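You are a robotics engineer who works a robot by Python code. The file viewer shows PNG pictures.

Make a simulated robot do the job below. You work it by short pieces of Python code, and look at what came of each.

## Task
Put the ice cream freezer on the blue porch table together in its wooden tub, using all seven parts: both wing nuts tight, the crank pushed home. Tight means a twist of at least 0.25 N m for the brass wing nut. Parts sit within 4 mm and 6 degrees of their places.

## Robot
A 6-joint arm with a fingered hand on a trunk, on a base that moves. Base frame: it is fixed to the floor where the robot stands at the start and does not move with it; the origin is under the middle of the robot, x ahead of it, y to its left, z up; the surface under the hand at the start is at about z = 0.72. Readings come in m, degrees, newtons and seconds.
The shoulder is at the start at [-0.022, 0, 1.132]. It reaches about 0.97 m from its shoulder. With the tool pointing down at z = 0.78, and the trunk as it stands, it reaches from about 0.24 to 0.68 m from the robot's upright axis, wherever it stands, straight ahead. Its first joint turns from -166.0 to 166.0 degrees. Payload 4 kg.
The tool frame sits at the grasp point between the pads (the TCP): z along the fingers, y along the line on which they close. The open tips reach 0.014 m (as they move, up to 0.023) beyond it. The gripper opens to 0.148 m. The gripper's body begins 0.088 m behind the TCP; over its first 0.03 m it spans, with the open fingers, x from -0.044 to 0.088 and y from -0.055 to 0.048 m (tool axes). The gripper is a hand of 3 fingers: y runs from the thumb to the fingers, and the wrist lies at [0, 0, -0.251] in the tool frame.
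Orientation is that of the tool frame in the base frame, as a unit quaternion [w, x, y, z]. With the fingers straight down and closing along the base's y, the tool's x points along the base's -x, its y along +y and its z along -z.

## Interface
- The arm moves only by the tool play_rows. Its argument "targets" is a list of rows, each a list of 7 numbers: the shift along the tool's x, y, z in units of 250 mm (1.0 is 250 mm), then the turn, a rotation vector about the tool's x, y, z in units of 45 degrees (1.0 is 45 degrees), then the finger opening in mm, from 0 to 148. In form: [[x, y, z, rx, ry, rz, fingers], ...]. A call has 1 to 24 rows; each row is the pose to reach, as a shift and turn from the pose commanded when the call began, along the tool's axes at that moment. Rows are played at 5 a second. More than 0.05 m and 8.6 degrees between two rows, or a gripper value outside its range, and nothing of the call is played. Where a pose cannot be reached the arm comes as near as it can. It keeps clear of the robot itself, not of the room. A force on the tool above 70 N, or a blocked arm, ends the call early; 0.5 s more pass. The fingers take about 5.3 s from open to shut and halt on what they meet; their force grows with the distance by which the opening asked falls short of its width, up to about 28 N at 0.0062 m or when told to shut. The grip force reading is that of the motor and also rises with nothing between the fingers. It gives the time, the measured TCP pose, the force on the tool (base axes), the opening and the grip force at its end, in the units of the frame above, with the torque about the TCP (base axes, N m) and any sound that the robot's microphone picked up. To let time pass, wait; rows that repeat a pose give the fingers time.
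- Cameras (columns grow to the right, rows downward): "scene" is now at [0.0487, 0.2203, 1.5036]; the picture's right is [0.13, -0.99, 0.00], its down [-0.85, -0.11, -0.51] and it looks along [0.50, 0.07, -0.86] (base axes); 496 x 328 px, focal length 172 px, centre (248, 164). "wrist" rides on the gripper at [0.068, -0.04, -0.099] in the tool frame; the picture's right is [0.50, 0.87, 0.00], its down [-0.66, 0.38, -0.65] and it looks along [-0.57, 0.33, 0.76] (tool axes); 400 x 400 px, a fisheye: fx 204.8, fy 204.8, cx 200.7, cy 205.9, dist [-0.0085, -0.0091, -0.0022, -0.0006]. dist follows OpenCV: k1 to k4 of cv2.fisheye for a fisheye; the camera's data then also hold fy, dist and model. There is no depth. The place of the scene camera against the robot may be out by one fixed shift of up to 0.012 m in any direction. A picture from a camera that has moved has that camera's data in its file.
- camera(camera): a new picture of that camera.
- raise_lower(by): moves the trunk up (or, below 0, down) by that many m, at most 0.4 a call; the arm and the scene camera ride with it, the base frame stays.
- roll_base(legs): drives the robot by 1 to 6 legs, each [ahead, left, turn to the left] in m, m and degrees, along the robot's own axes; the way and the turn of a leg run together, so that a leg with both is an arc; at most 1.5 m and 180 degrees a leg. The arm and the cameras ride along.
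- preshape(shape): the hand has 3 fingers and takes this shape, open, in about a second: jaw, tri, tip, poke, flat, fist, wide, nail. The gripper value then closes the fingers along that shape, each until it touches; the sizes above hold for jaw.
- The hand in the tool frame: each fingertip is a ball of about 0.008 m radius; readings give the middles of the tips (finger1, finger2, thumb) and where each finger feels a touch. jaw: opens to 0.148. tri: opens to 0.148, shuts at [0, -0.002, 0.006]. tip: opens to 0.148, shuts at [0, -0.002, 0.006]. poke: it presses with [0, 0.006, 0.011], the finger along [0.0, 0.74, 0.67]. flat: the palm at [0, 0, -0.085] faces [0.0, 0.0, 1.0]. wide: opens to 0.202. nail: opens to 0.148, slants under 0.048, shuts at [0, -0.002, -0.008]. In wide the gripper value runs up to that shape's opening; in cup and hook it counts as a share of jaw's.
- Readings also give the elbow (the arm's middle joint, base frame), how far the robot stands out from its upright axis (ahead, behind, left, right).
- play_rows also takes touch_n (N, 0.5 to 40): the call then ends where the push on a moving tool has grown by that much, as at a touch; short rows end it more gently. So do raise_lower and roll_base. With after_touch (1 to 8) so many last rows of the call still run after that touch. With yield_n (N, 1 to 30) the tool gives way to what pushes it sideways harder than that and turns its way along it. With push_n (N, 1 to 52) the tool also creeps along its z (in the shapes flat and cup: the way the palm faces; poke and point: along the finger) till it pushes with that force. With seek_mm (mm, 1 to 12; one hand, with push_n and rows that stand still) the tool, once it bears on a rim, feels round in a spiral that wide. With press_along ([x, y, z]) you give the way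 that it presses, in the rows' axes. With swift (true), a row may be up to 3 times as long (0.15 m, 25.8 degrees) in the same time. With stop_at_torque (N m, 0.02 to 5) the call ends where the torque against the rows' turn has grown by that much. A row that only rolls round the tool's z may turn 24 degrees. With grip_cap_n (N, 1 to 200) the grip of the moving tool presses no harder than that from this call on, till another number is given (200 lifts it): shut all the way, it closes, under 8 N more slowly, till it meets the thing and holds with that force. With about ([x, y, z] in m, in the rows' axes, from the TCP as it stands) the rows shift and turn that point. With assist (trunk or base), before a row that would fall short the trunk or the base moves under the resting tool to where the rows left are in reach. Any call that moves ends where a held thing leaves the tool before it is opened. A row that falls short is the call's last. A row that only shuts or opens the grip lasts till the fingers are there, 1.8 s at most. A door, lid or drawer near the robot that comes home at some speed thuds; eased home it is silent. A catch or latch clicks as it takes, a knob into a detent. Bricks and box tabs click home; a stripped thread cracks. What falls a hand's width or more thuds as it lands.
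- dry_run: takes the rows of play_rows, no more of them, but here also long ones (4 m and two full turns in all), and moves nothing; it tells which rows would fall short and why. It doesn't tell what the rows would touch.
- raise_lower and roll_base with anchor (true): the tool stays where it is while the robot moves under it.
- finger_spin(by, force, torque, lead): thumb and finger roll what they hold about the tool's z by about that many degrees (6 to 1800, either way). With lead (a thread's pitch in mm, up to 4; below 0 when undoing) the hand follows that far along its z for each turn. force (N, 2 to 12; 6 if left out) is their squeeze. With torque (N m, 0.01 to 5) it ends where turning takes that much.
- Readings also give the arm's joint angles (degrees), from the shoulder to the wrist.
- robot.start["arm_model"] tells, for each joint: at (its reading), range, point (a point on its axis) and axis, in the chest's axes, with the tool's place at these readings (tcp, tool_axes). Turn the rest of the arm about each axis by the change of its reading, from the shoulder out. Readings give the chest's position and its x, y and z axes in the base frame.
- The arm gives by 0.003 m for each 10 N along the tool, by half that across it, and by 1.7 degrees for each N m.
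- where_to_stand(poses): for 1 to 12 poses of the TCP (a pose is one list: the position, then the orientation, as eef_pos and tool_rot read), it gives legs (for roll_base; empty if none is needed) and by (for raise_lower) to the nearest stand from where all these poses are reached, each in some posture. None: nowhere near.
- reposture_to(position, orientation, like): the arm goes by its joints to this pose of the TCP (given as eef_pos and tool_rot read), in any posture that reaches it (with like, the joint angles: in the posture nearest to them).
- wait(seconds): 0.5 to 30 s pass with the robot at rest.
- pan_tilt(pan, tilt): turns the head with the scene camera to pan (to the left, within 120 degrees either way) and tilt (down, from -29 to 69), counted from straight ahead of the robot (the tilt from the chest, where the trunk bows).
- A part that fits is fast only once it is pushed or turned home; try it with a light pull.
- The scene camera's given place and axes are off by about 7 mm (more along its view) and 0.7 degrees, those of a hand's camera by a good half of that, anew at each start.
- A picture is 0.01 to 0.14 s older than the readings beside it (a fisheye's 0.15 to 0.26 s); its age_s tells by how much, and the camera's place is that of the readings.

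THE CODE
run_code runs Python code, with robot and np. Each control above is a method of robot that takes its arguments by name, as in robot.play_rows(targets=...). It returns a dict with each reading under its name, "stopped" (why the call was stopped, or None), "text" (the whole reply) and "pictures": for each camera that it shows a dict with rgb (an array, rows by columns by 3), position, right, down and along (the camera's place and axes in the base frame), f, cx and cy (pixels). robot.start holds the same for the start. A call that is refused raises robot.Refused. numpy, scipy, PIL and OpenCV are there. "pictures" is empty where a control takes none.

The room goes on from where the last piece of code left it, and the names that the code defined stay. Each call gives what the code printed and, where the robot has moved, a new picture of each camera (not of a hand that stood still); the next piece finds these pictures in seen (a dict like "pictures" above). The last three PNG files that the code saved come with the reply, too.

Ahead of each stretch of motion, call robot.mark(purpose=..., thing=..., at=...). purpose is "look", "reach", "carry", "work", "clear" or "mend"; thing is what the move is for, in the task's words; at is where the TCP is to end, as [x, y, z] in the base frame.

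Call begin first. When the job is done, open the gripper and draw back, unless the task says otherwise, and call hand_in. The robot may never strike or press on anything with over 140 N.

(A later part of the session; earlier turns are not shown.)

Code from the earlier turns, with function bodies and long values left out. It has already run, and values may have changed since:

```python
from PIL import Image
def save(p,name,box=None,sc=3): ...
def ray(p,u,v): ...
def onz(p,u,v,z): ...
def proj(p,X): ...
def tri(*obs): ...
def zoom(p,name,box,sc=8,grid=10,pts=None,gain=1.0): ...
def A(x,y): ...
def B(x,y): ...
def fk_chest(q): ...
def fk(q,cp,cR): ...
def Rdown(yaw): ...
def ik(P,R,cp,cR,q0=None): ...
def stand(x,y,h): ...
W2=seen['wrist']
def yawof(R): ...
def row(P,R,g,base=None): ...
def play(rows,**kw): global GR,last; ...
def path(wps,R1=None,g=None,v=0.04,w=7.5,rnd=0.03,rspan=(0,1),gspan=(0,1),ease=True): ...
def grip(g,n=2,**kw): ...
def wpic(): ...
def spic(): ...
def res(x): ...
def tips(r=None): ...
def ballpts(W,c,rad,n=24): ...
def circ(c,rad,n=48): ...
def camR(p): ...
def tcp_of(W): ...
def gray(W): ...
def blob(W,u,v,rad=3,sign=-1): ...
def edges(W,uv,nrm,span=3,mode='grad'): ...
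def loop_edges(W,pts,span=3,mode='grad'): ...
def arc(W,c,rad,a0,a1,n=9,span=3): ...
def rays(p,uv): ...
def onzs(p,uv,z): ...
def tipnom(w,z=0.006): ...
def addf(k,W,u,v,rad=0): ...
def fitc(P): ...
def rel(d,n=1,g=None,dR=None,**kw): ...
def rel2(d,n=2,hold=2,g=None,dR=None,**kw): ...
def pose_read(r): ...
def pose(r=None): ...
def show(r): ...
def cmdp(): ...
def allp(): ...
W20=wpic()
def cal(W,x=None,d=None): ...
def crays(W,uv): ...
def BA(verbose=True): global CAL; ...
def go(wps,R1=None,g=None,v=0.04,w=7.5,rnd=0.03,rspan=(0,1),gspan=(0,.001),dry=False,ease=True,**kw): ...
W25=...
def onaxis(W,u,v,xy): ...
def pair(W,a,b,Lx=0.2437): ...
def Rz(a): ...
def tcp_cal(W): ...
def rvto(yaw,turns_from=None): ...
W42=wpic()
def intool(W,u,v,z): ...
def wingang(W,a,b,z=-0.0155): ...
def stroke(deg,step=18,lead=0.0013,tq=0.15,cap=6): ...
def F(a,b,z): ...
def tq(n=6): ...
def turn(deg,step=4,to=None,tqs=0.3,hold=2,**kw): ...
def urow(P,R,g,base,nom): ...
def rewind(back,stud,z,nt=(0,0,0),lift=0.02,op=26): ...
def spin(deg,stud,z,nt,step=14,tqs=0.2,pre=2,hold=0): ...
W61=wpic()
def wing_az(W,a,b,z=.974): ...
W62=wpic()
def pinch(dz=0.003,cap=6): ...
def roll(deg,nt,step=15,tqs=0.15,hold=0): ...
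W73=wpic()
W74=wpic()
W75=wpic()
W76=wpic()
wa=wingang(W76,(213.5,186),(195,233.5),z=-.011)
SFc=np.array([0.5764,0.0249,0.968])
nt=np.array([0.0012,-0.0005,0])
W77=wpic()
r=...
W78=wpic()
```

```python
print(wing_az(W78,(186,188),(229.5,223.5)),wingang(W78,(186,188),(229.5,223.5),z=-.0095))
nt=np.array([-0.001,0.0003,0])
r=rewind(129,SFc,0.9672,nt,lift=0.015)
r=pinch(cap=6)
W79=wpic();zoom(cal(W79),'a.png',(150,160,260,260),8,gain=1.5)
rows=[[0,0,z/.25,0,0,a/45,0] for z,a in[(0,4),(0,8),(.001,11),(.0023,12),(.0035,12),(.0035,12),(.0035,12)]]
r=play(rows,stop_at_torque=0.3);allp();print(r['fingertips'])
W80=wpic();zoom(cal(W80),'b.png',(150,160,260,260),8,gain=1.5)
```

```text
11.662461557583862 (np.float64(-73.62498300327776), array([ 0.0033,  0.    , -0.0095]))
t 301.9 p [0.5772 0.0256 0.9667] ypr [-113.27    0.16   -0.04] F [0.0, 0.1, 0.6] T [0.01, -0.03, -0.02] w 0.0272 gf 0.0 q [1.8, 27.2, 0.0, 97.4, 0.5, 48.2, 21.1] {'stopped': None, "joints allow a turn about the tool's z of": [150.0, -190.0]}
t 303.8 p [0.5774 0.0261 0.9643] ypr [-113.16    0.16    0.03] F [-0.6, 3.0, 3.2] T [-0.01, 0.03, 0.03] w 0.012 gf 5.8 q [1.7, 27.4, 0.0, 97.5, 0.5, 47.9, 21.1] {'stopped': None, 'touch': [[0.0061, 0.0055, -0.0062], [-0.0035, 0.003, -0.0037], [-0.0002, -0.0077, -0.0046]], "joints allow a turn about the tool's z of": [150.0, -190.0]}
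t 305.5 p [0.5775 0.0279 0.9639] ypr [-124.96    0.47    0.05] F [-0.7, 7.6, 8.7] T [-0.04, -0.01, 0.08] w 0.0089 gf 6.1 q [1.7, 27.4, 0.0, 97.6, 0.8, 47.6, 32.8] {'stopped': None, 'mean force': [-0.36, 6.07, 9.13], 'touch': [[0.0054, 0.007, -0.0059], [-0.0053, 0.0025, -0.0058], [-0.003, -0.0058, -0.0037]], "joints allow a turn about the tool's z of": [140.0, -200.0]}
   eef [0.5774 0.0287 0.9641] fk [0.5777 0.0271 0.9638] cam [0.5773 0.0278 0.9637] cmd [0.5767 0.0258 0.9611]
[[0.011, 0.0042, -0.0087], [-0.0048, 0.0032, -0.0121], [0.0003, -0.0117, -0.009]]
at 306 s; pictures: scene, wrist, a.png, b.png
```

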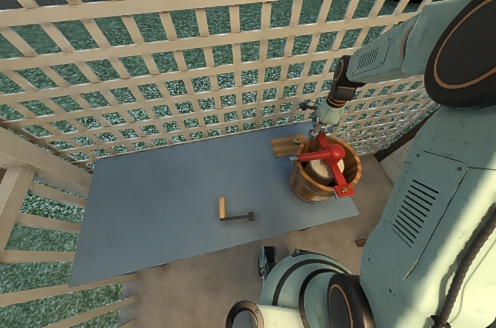

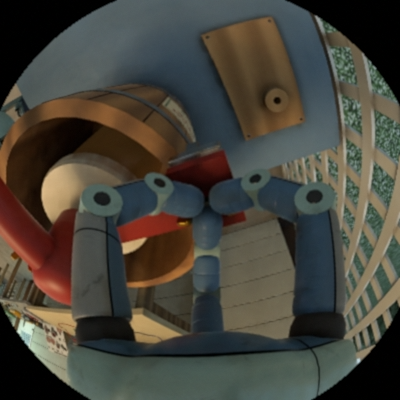

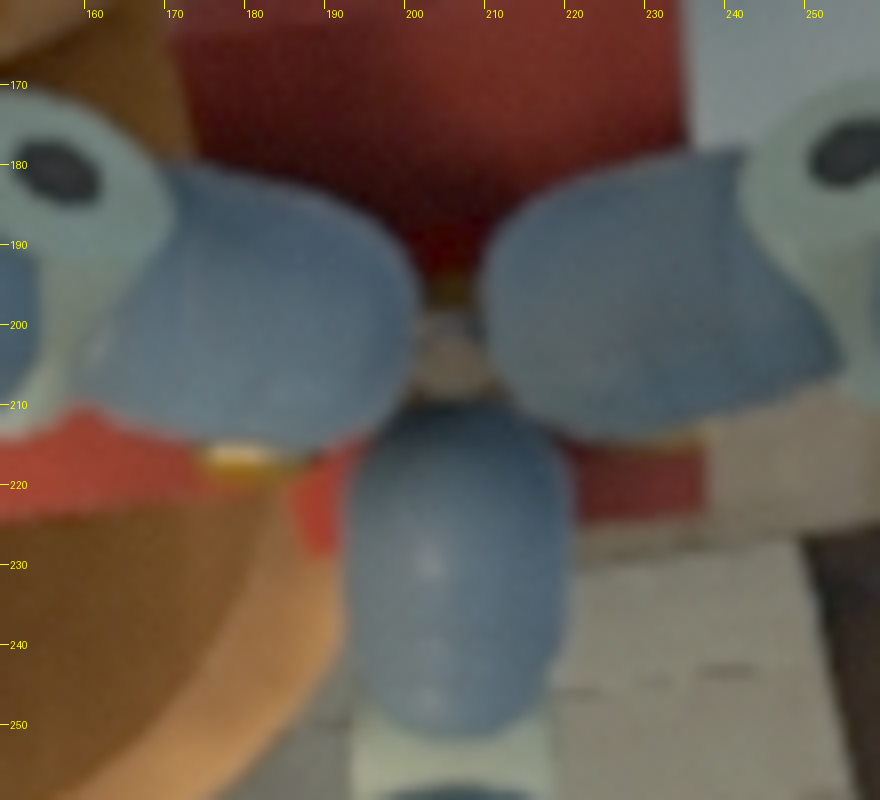

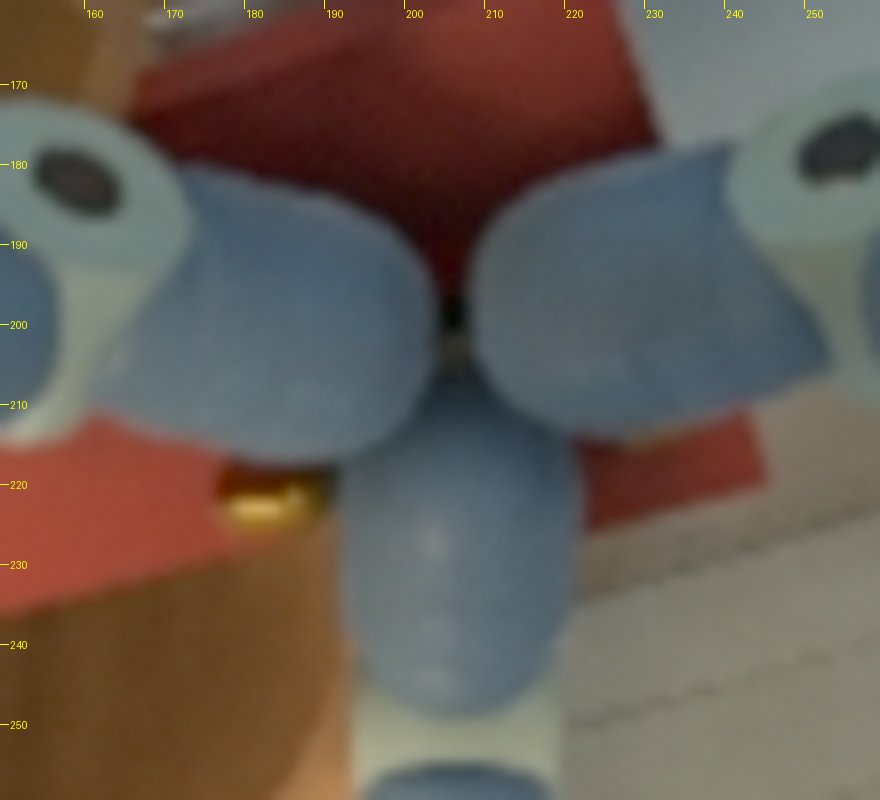

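```python
r=play([[0,0,0,0,0,0,21],[0,0,0.0005/.25,0,0,0,21],[0,0,0.0005/.25,0,0,0,21]]);allp();print(r['fingertips'])
W81=wpic();zoom(cal(W81),'a.png',(150,160,260,260),8,gain=1.5)
```

```text
t 308.5 p [0.5778 0.0267 0.9604] ypr [-125.07    0.43   -0.11] F [1.7, 1.9, 0.8] T [0.01, 0.06, 0.02] w 0.0221 gf 0.1 q [1.8, 27.8, 0.0, 97.6, 0.9, 47.3, 32.7] {'stopped': None, 'touch': [[0.0117, 0.0112, -0.0088], None, [-0.0073, -0.0202, -0.0049]], "joints allow a turn about the tool's z of": [140.0, -200.0]}
   eef [0.5769 0.0277 0.9612] fk [0.5785 0.026  0.9597] cam [0.5781 0.0263 0.9603] cmd [0.5768 0.026  0.96  ]
[[0.0191, 0.0098, -0.0074], [-0.0156, 0.0091, -0.0082], [-0.0003, -0.0179, -0.0075]]
at 308 s; pictures: scene, wrist, a.png
```

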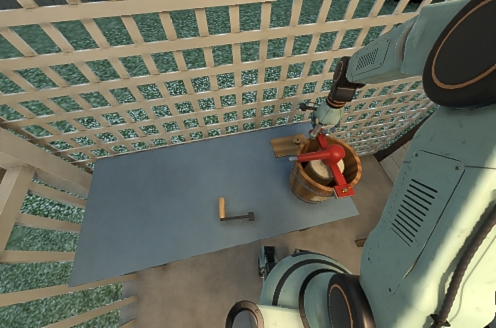

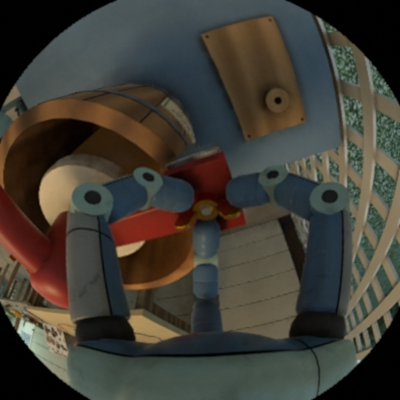

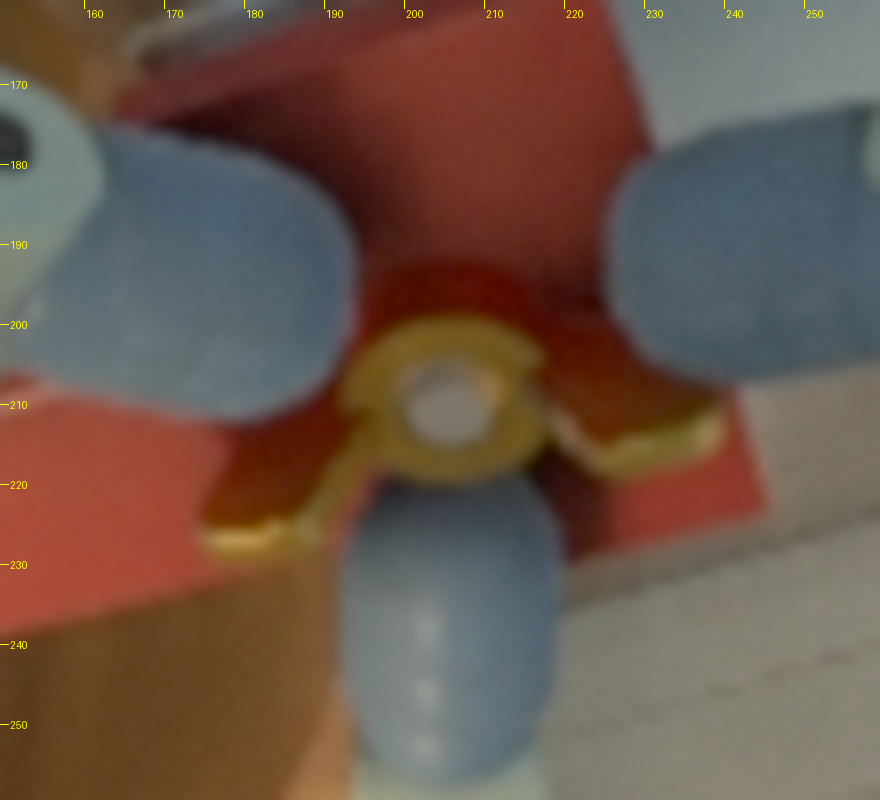

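```python
print(wing_az(W81,(238.5,213),(175,227)))
r=grip(10,1,grip_cap_n=14);print(r['fingertips'])
W82=wpic();zoom(cal(W82),'a.png',(150,160,260,260),8,gain=1.5)
r=roll(27,[-0.001,0,0],step=3,tqs=0.33,hold=2);allp();print(r['fingertips'])
W83=wpic();zoom(cal(W83),'b.png',(150,160,260,260),8,gain=1.5)
```

```text
11.655501905668611
t 309.6 p [0.5763 0.0262 0.9596] ypr [-125.01    0.32   -0.13] F [-0.9, 2.1, 0.2] T [-0.02, 0.02, 0.03] w 0.0144 gf 9.9 q [1.8, 27.8, 0.0, 97.8, 0.8, 47.2, 32.7] {'stopped': None, 'mean force': [1.23, 2.02, 0.68], 'touch': [[0.0087, 0.0075, -0.0088], [-0.0067, 0.0063, -0.0061], [-0.0016, -0.0068, -0.006]], "joints allow a turn about the tool's z of": [140.0, -200.0]}
[[0.0131, 0.0037, -0.0106], [-0.0127, 0.008, -0.0086], [0.0002, -0.0121, -0.0102]]
t 311.5 p [0.5765 0.0264 0.9599] ypr [-139.44   -0.12    0.27] F [-0.4, 1.8, -0.4] T [-0.12, -0.01, 0.32] w 0.0126 gf 11.9 q [1.4, 27.7, 0.0, 97.8, -0.1, 47.3, 48.1] {'stopped': 'stopped in row 6: the torque grew by the amount asked; the commanded pose is now the measured one', 'touch': [[0.0129, 0.0083, -0.0108], [-0.0117, 0.0052, -0.0043], [-0.0016, -0.0058, -0.0045]], "joints allow a turn about the tool's z of": [120.0, -220.0]}
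   eef [0.5763 0.0264 0.9599] fk [0.577  0.0265 0.9597] cam [0.5761 0.0264 0.96  ] cmd [0.5769 0.0268 0.961 ]
[[0.0129, 0.0026, -0.0101], [-0.0127, 0.008, -0.0086], [0.0002, -0.0121, -0.0102]]
at 311 s; pictures: scene, wrist, a.png, b.png
```

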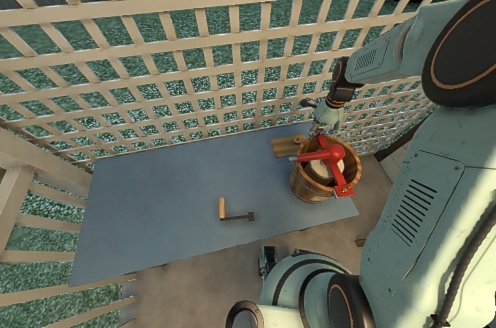

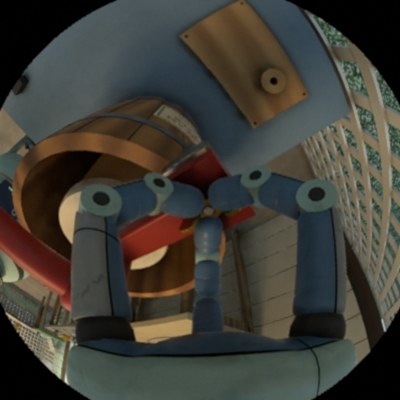

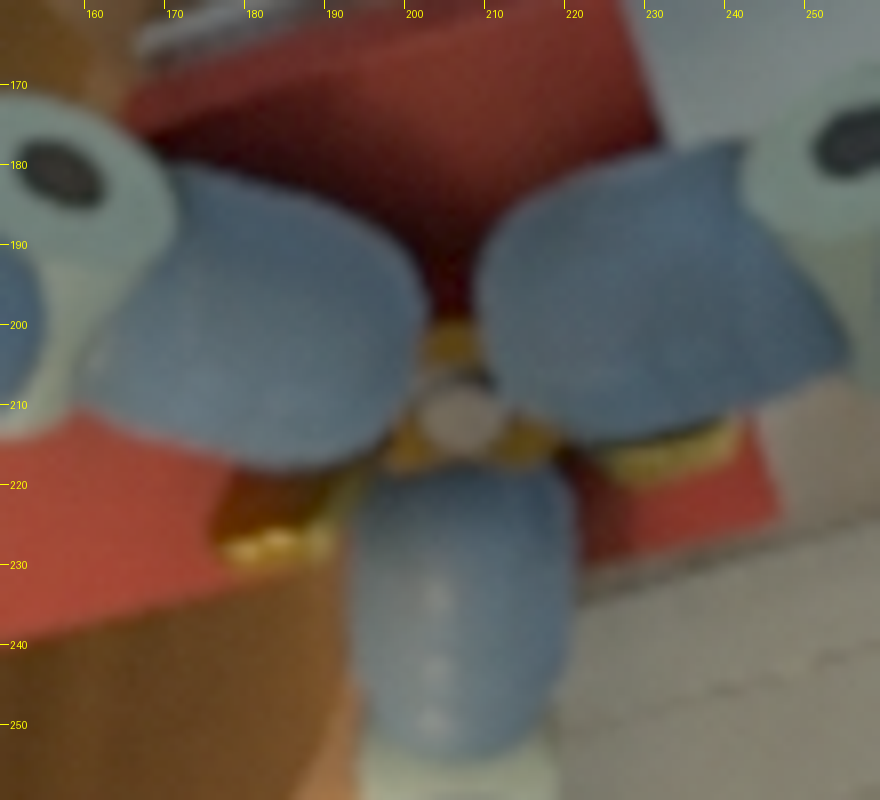

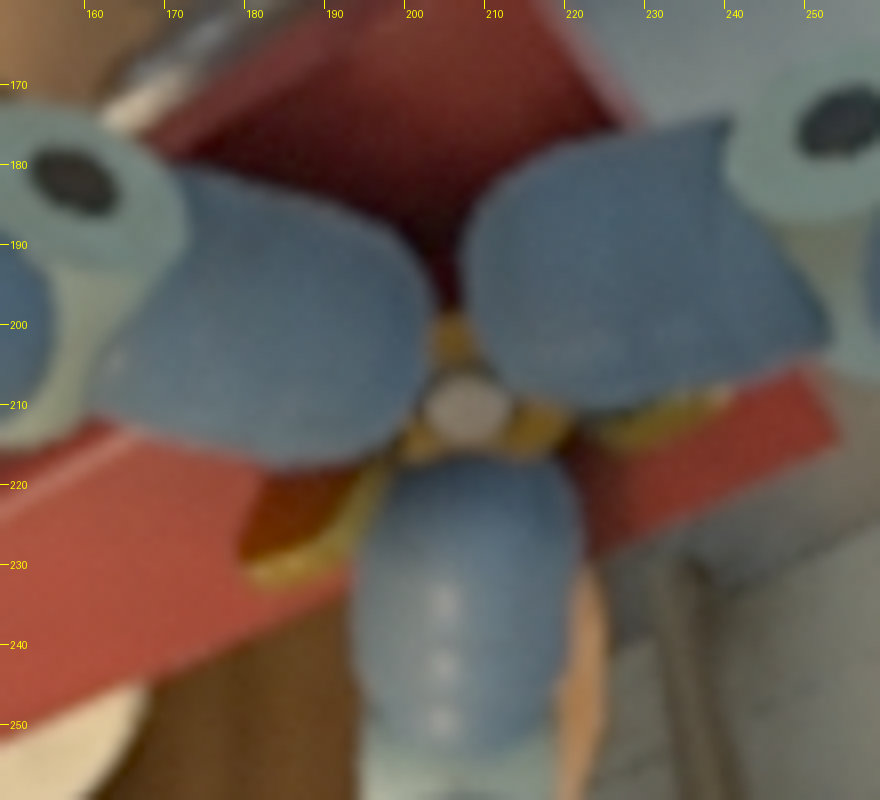

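```python
print(wing_az(W83,(240,209),(179.5,230.5)))
rows=[[0,0,-z/.25,0,0,a/45,10] for z,a in[(.0008,1),(.0015,2.5),(.0015,4),(.0015,5.5),(.0015,7),(.0015,7),(.0015,7)]]
r=play(rows,stop_at_torque=0.17,about=[-0.001,0.001,0.]);allp();print(r['fingertips'])
W84=wpic();zoom(cal(W84),'b.png',(150,160,260,260),8,gain=1.5)
```

```text
6.857155284921634
t 313.8 p [0.577  0.0273 0.9612] ypr [-146.2    -0.31    0.12] F [-0.7, 3.3, -3.1] T [-0.18, 0.04, 0.43] w 0.0125 gf 11.8 q [1.4, 27.8, 0.0, 97.4, -0.1, 47.8, 54.9] {'stopped': None, 'mean force': [-0.38, 3.28, -2.82], 'touch': [[0.0166, 0.0088, -0.0123], [-0.0123, 0.0075, -0.0025], [-0.0024, -0.0054, -0.0046]], "joints allow a turn about the tool's z of": [110.0, -220.0]}
   eef [0.5766 0.0279 0.9617] fk [0.5779 0.0267 0.9607] cam [0.5766 0.0274 0.9612] cmd [0.5769 0.0265 0.962 ]
[[0.0137, 0.001, -0.0097], [-0.0128, 0.0093, -0.0084], [0.0, -0.0113, -0.01]]
at 314 s; pictures: scene, wrist, b.png
```

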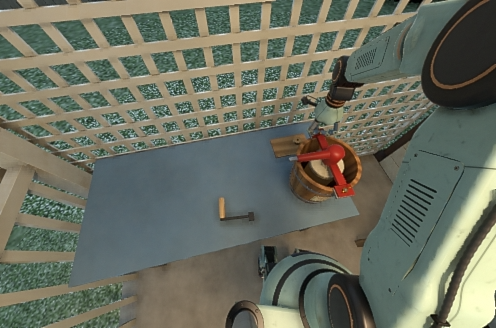

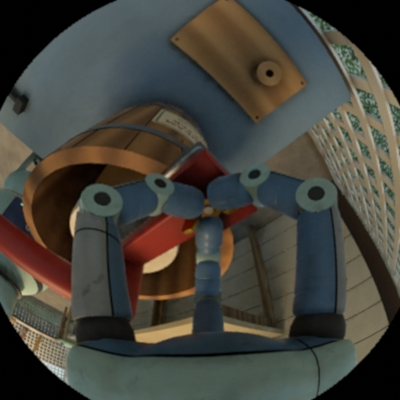

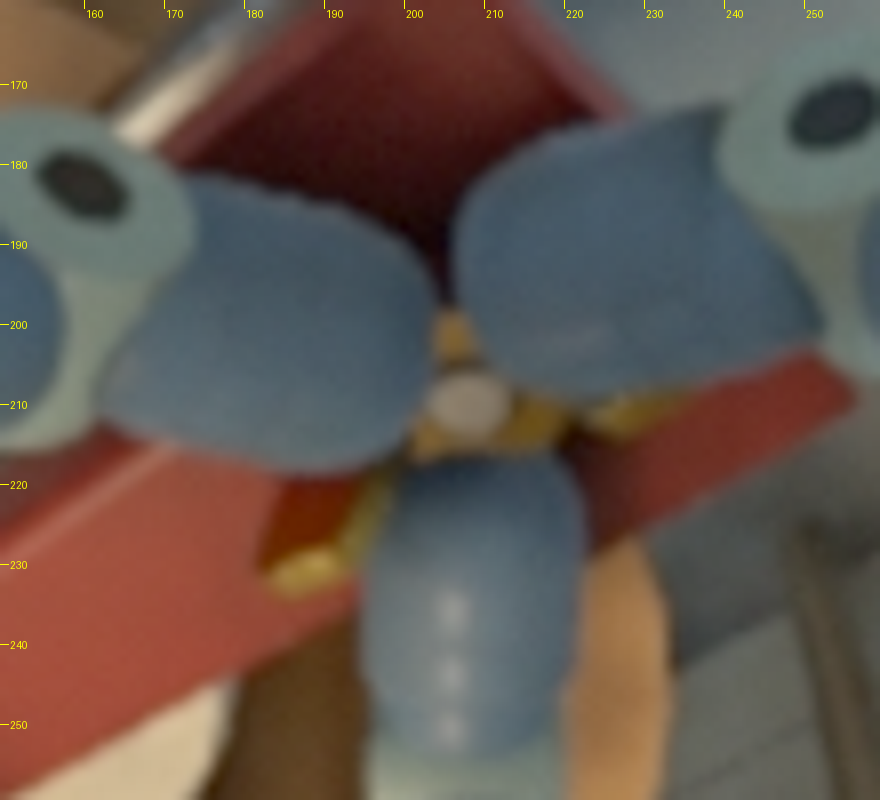

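```python
print(wing_az(W84,(238.5,207),(181.5,231.5)))
p,R=pose();sh=R.T@np.array([0.003*np.cos(np.radians(8)),0.003*np.sin(np.radians(8))-0.0005,-0.0012])
rows=[[0,0,0,0,0,-7/45,10],[0,0,0,0,0,-14/45,10],[0,0,0,0,0,-14/45,20],[*(sh*.5/.25),0,0,-20/45,20],[*(sh/.25),0,0,-25/45,20],[*(sh/.25),0,0,-25/45,20]]
r=play(rows);print(r['fingertips'])
W85=wpic();zoom(cal(W85),'a.png',(150,160,260,260),8,gain=1.5)
```

```text
5.125268500133027
t 315.6 p [0.5802 0.0263 0.9597] ypr [-121.95    0.14   -0.1 ] F [-1.5, 1.4, 1.1] T [0.0, 0.0, 0.0] w 0.0194 gf 0.0 q [1.7, 28.2, 0.0, 96.9, 0.5, 47.7, 30.0] {'stopped': None, 'touch': [None, None, [-0.0017, -0.0089, -0.0065]], "joints allow a turn about the tool's z of": [140.0, -200.0]}
[[0.0162, 0.004, -0.0102], [-0.014, 0.0102, -0.0088], [0.0001, -0.0154, -0.0102]]
at 316 s; pictures: scene, wrist, a.png
```

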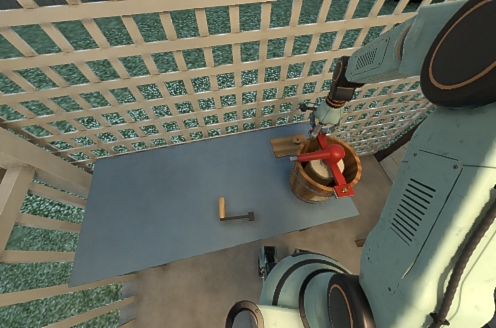

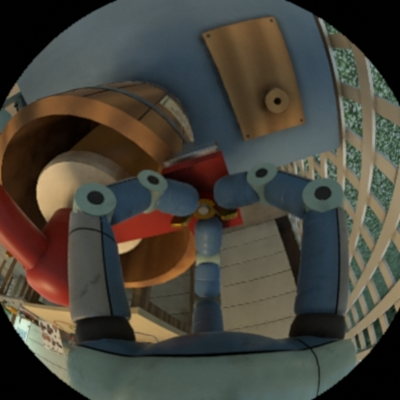

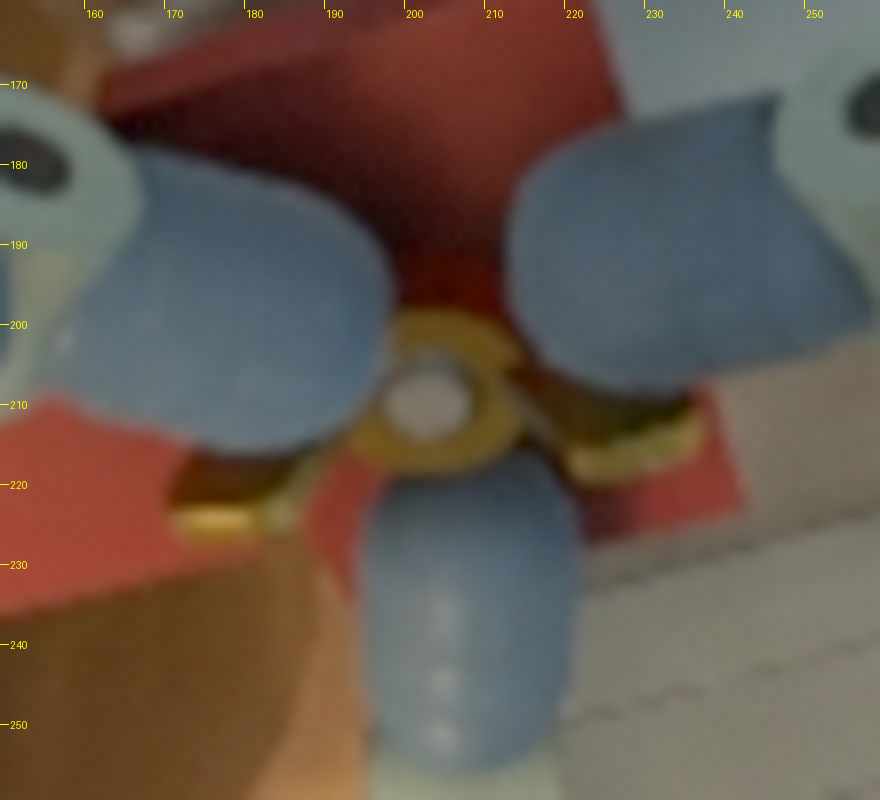

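```python
print(wing_az(W85,(236.5,214),(171,224)))
r=grip(9,1,grip_cap_n=18);print(r['fingertips'])
r=roll(27,[-0.0025,-0.001,0],step=2.5,tqs=0.42,hold=2);allp();print(r['fingertips'])
W86=wpic();zoom(cal(W86),'b.png',(150,160,260,260),8,gain=1.5)
```

```text
9.728725608482566
t 316.7 p [0.5798 0.0268 0.9597] ypr [-121.98    0.08   -0.12] F [-1.8, 1.6, 1.8] T [-0.07, 0.02, 0.01] w 0.0131 gf 17.6 q [1.6, 28.2, 0.0, 96.9, 0.4, 47.8, 30.2] {'stopped': None, 'mean force': [-1.01, 1.58, 1.25], 'touch': [[0.004, 0.004, -0.0074], [-0.0084, 0.0039, -0.0027], [-0.0019, -0.0092, -0.0043]], "joints allow a turn about the tool's z of": [140.0, -200.0]}
[[0.0103, 0.0032, -0.0111], [-0.0128, 0.0092, -0.0081], [-0.0001, -0.0147, -0.0088]]
t 321.4 p [0.58   0.0262 0.9601] ypr [-148.25   -0.23    0.23] F [-2.0, 5.9, 2.7] T [-0.21, 0.06, 0.38] w 0.0119 gf 14.8 q [1.6, 28.2, 0.0, 96.8, 0.0, 47.9, 56.7] {'stopped': None, 'mean force': [-2.86, 5.7, 2.7], 'touch': [[0.0123, 0.0065, -0.0109], [-0.0115, 0.0043, -0.0032], [-0.0036, -0.0078, -0.0039]], "joints allow a turn about the tool's z of": [110.0, -230.0]}
   eef [0.5801 0.0271 0.9606] fk [0.5805 0.0253 0.9602] cam [0.5795 0.0261 0.9594] cmd [0.5808 0.025  0.9608]
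[[0.0113, -0.0003, -0.0096], [-0.0128, 0.0092, -0.0081], [-0.0008, -0.0135, -0.0109]]
at 321 s; pictures: scene, wrist, b.png
```

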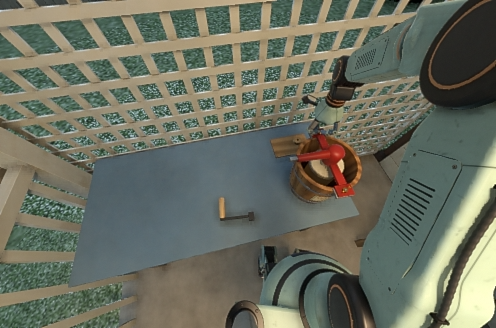

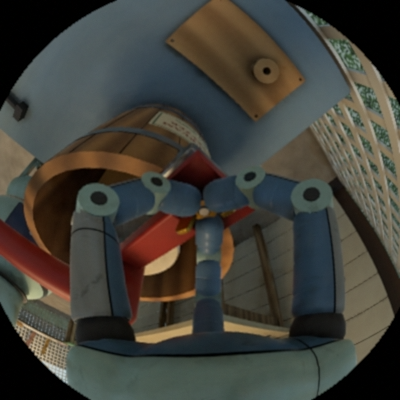

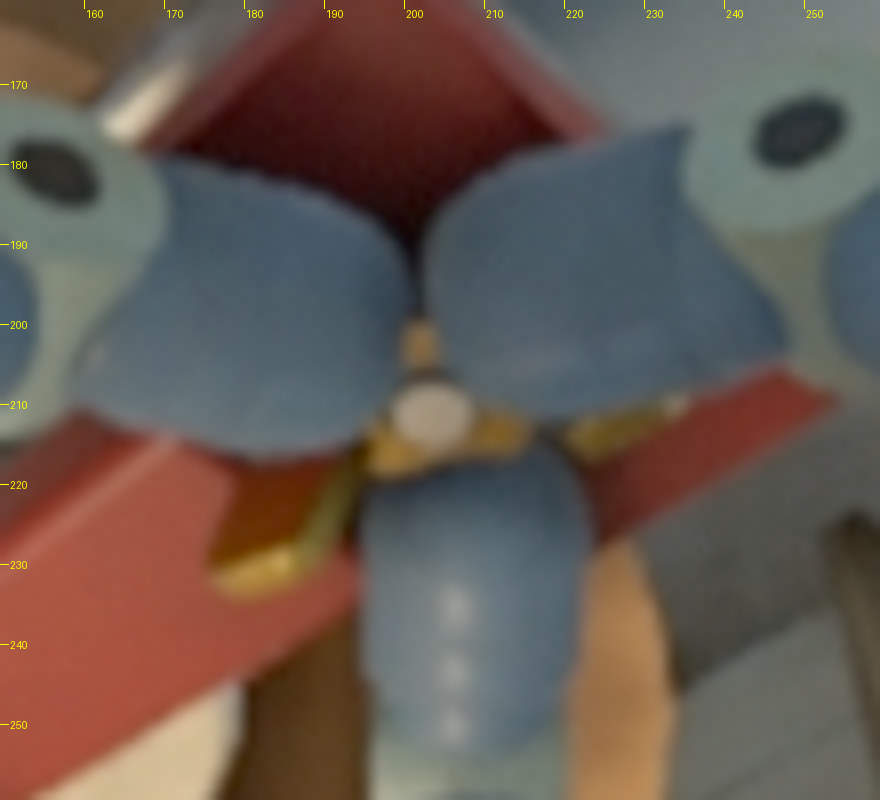

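```python
print(wing_az(W86,(235.5,209.5),(176,231.5)))
robot.mark(purpose="clear",thing="second wing nut",at=[0.579,0.026,1.0])
r=play([[0,0,0,0,0,-2/45,9],[0,0,0,0,0,-2/45,24],[0,0,-.002/.25,0,0,-8/45,24],[0,0,-.01/.25,0,0,-12/45,24],[0,0,-.022/.25,0,0,-14/45,24],[0,0,-.034/.25,0,0,-14/45,40]]);print(r['fingertips'])
W87=wpic();zoom(cal(W87),'a.png',(150,140,260,240),10,gain=1.5)
```

```text
179.23038106422322
t 323.7 p [0.5799 0.025  0.9949] ypr [-134.84    0.14    0.32] F [0.0, 0.2, 0.1] T [-0.02, 0.01, 0.02] w 0.0379 gf 0.0 q [1.8, 25.1, 0.0, 95.8, 0.1, 51.6, 43.0] {'stopped': None, "joints allow a turn about the tool's z of": [130.0, -210.0]}
[[0.0243, 0.013, -0.0082], [-0.024, 0.0144, -0.0072], [0.0001, -0.0279, -0.0077]]
at 324 s; pictures: scene, wrist, a.png
```

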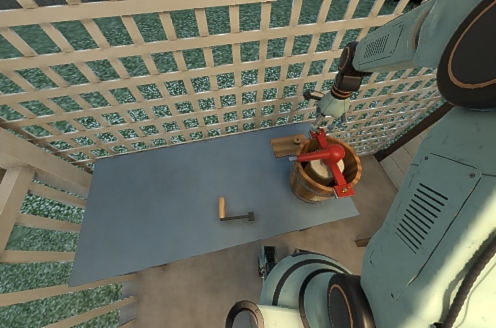

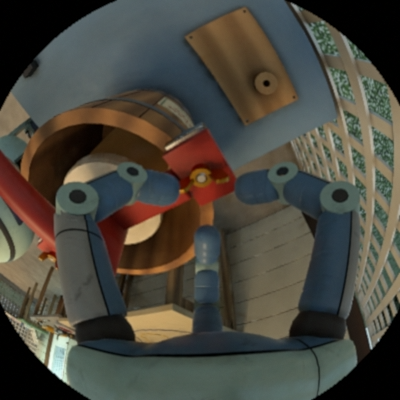

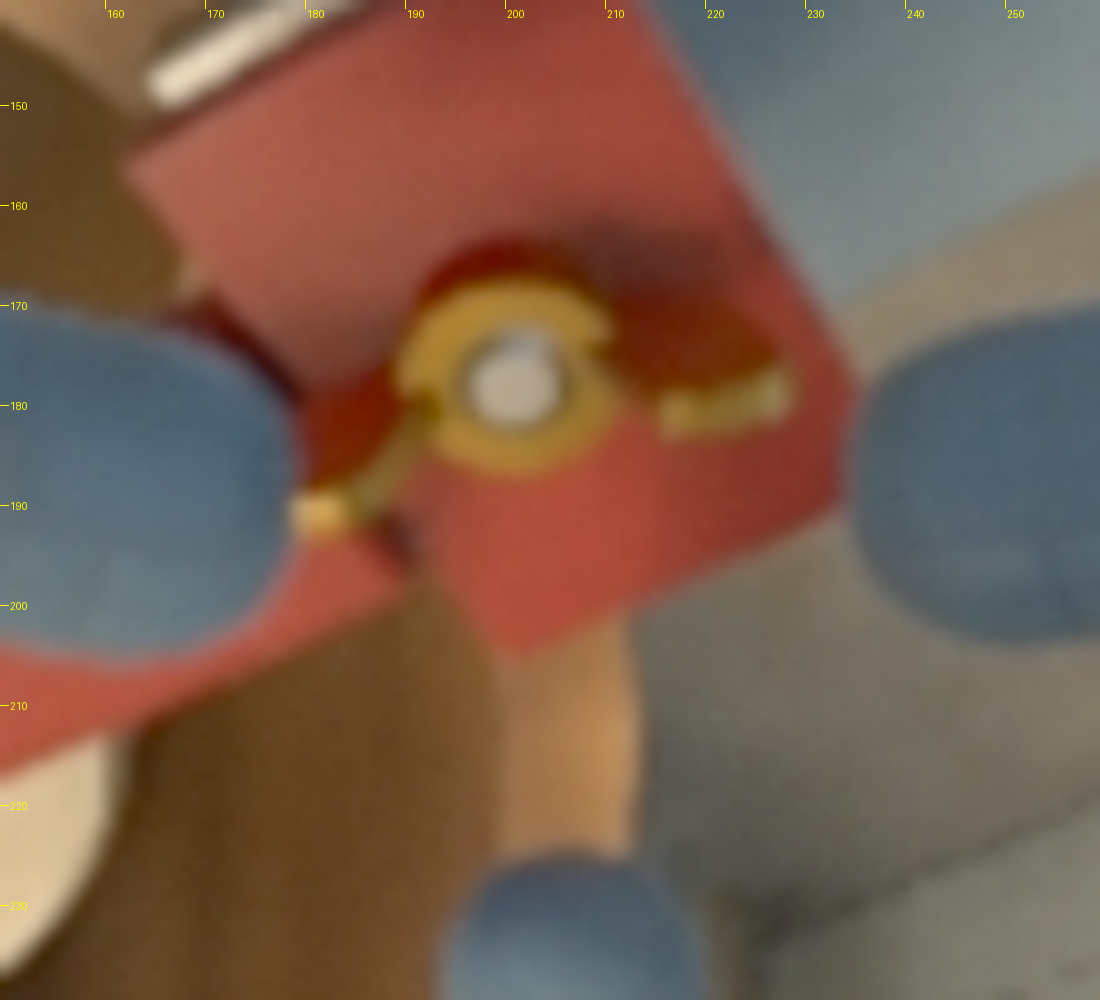

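```python
print(wing_az(W87,(216.5,181.3),(185,191),.976),wing_az(W87,(227.5,178.5),(176,191),.974))
def tile(L,name,sc=8,gain=1.7):
    ims=[]
    for W,box,*pp in L:
        zoom(cal(W) if W.get('model') else W,'t_.png',box,sc,gain=gain,pts=pp[0] if pp else None);ims.append(Image.open('t_.png').copy())
    w=sum(i.width for i in ims);h=max(i.height for i in ims);o=Image.new('RGB',(w,h));x=0
    for i in ims:o.paste(i,(x,0));x+=i.width
    import os;os.remove('t_.png');o.save(name)
tile([(W20,(15,155,100,260)),(W25,(115,228,190,295))],'a.png',10)
tile([(W61,(0,75,75,130)),(W42,(210,205,255,265)),(W62,(210,230,255,270))],'b.png',10)
S87=spic();tile([(S87,(205,190,265,235)),(S87,(275,140,325,180))],'c.png',14,1.2)
```

```text
5.3665087757114165 1.2171196005373854
at 324 s; pictures: a.png, b.png, c.png
```

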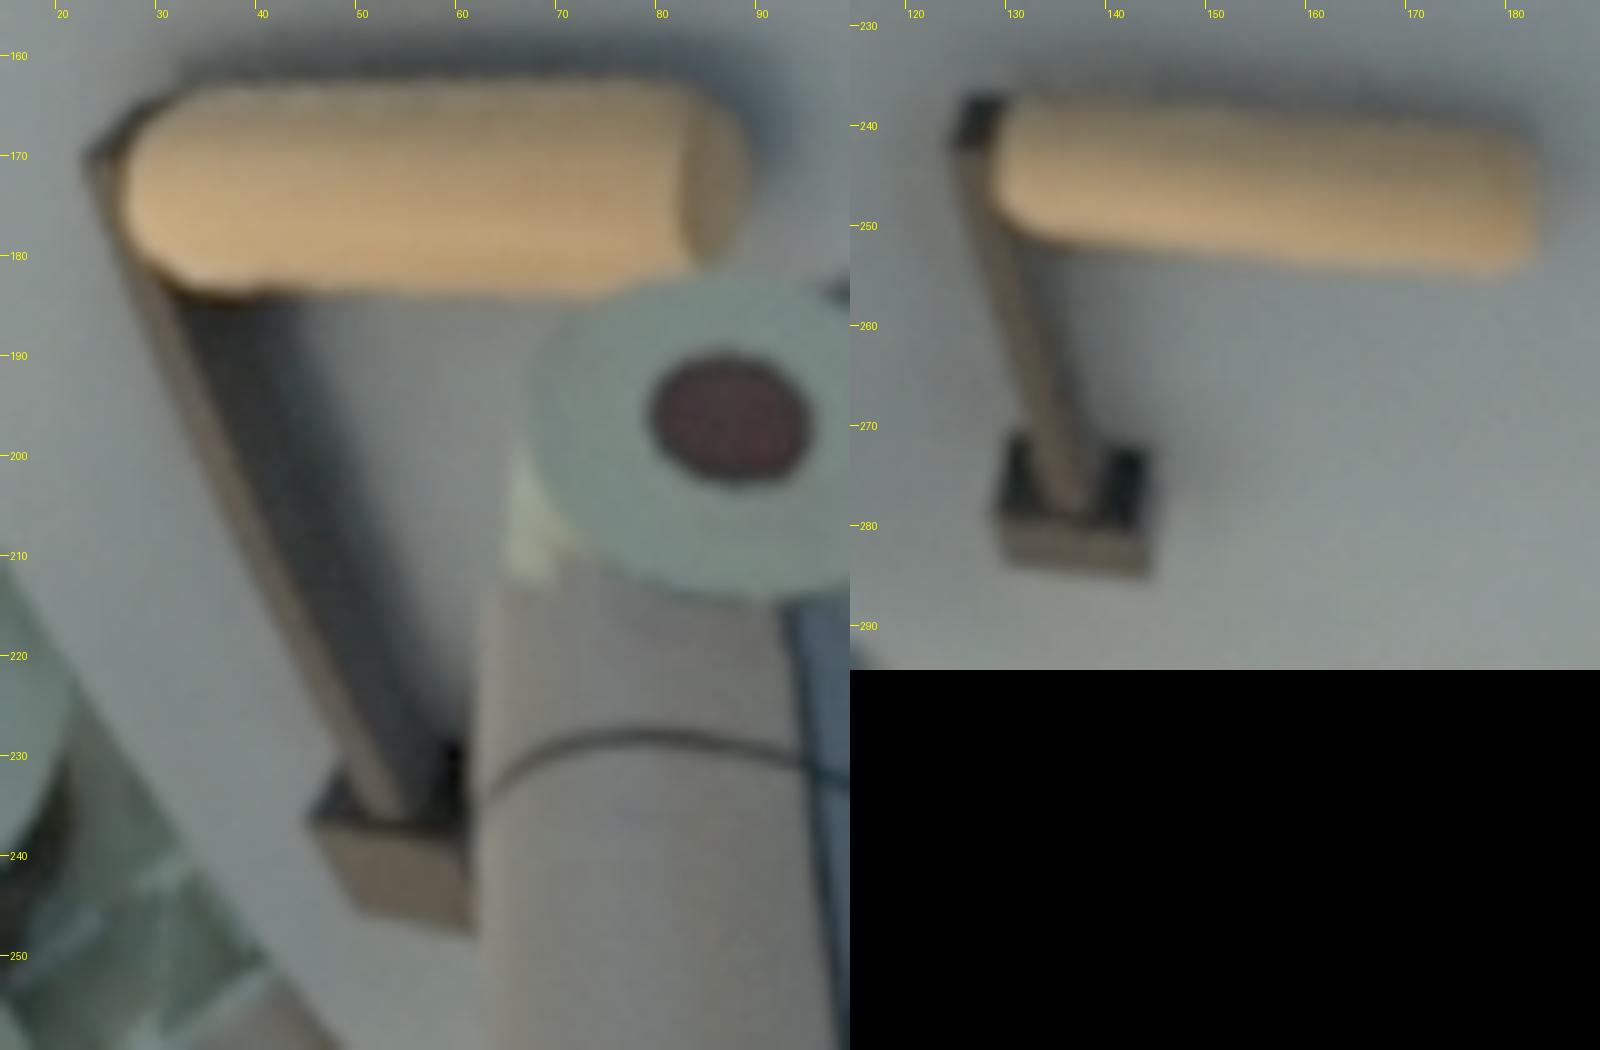

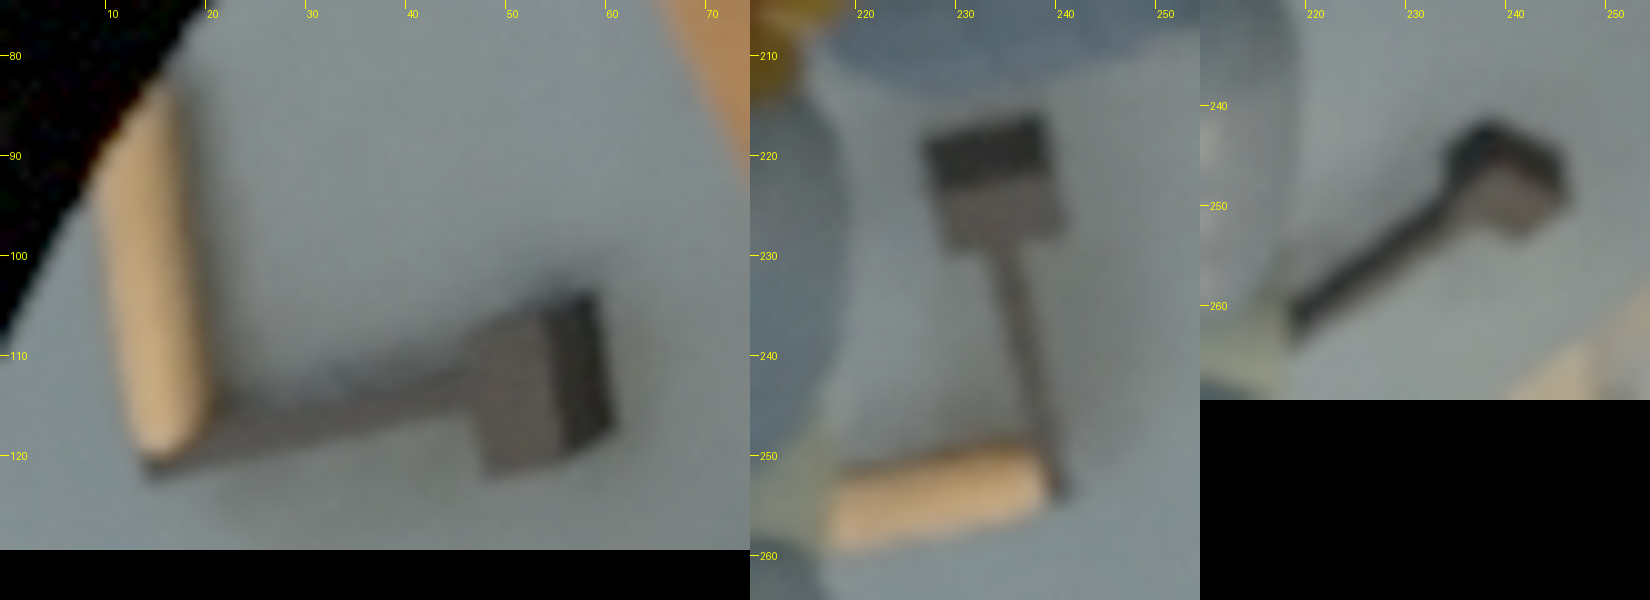

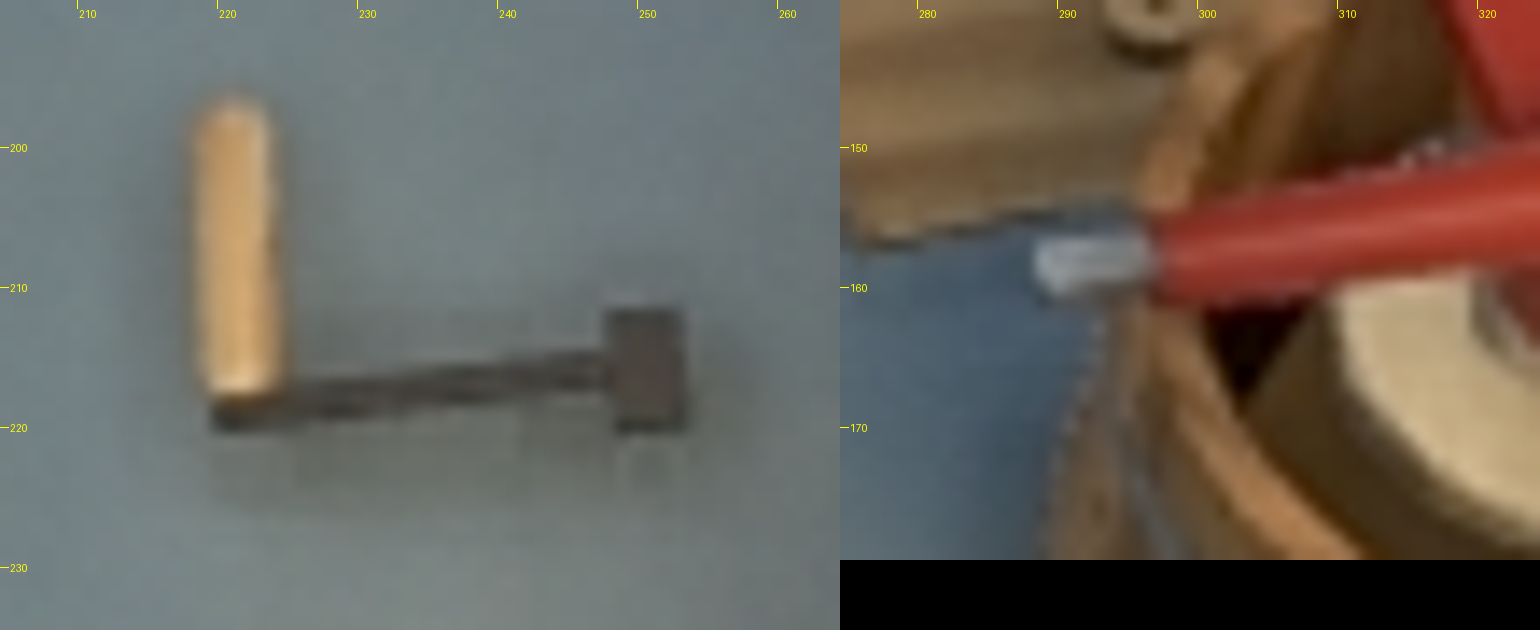

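```python
HC={k:tri(*[(cal(W),u,v) for W,u,v in o]) for k,o in dict(a=[(W61,53.5,106),(W42,227.5,224),(W25,144.5,285.3),(W62,239,245.3)],b=[(W61,56,120),(W42,239.5,221.3),(W25,130,283.7),(W20,50.5,245.7),(W62,246.5,250)],c=[(W61,48,122.3),(W42,241,228),(W25,128.7,279),(W20,45,236.5),(W62,242,253.3)],d=[(W61,46,108.5),(W42,229,230),(W25,144.3,280.7)],hend=[(W20,86,173),(W25,180.5,248),(W2,238,93.5)],armend=[(W20,22.7,170),(W25,124.3,242.3),(W61,14.3,122.8),(W42,241.5,254.5)]).items()}
for k in HC: print(k,HC[k])
Hc=np.mean([HC[k][0] for k in 'abcd'],axis=0);print(Hc)
for st in[(0.072,0.038,0),(-0.04,0.025,15)]:
    print(st,ik(np.r_[Hc[:2],.737],Rdown(-19),*stand(*st)),ik(np.array([.41,.17,1.008]),Rdown(75.5),*stand(*st),q0=[0,10,0,100,0,50,-140]))
robot.mark(purpose="reach",thing="crank",at=[Hc[0],Hc[1],0.737])
r=go([[0.58,0.025,1.075]],Rdown(-95),g=70,v=0.02,rspan=(.2,1))
r=robot.roll_base(legs=[[-0.115,0,15]]);last=r;show(r);print(r['robot x, y, heading'])
r=robot.preshape(shape='jaw');last=r;GR=148.
W88=wpic();S88=spic()
zoom(cal(W88),'a.png',(0,0,400,300),4,grid=20,gain=1.2)
```

```text
a (array([0.2929, 0.2518, 0.7369]), [0.0033, 0.001, 0.0021, 0.0038])
b (array([0.262 , 0.2441, 0.7387]), [0.0018, 0.0026, 0.0026, 0.0016, 0.0022])
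c (array([0.2567, 0.2658, 0.7391]), [0.0033, 0.0015, 0.0007, 0.0008, 0.0027])
d (array([0.2877, 0.2729, 0.7389]), [0.0033, 0.0019, 0.0019])
hend (array([0.3389, 0.3984, 0.7267]), [0.0023, 0.0016, 0.0014])
armend (array([0.2439, 0.3885, 0.7358]), [0.0009, 0.001, 0.0027, 0.0025])
[0.2748 0.2587 0.7384]
(0.072, 0.038, 0) (array([-42.3,  46.3,   0. , 135.1,  35.9,  -8.3, -64.5]), np.float64(0.0)) (array([ -21. ,    6.4,    0. ,  124.4,   -3.8,   42.5, -141.8]), np.float64(0.0))
(-0.04, 0.025, 15) (array([-19.7,  46.9,   0. , 117.9, -15.9,   8.8, -20.7]), np.float64(0.0)) (array([  -2.8,   19.8,    0. ,  102.4,   -0.4,   50.6, -147.5]), np.float64(0.0))
t 325.9 p [0.5798 0.0252 1.0746] ypr [-94.88  -0.09  -0.1 ] F [-0.3, 0.5, -0.2] T [0.01, 0.04, -0.04] w 0.0697 gf 0.0 q [1.8, 19.9, 0.0, 90.0, 0.2, 63.1, 3.0] {'stopped': None, "joints allow a turn about the tool's z of": [170.0, -170.0]}
t 327.5 p [0.452  0.1427 1.0746] ypr [-79.74  -0.08  -0.06] F [-0.8, 0.4, 0.8] T [-0.02, 0.0, -0.01] w 0.0697 gf 0.0 q [1.8, 19.9, 0.0, 89.9, 0.1, 63.1, 3.2] {'stopped': None}
[-0.0383, 0.0248, 15.3]
at 328 s; pictures: scene, wrist, a.png
```

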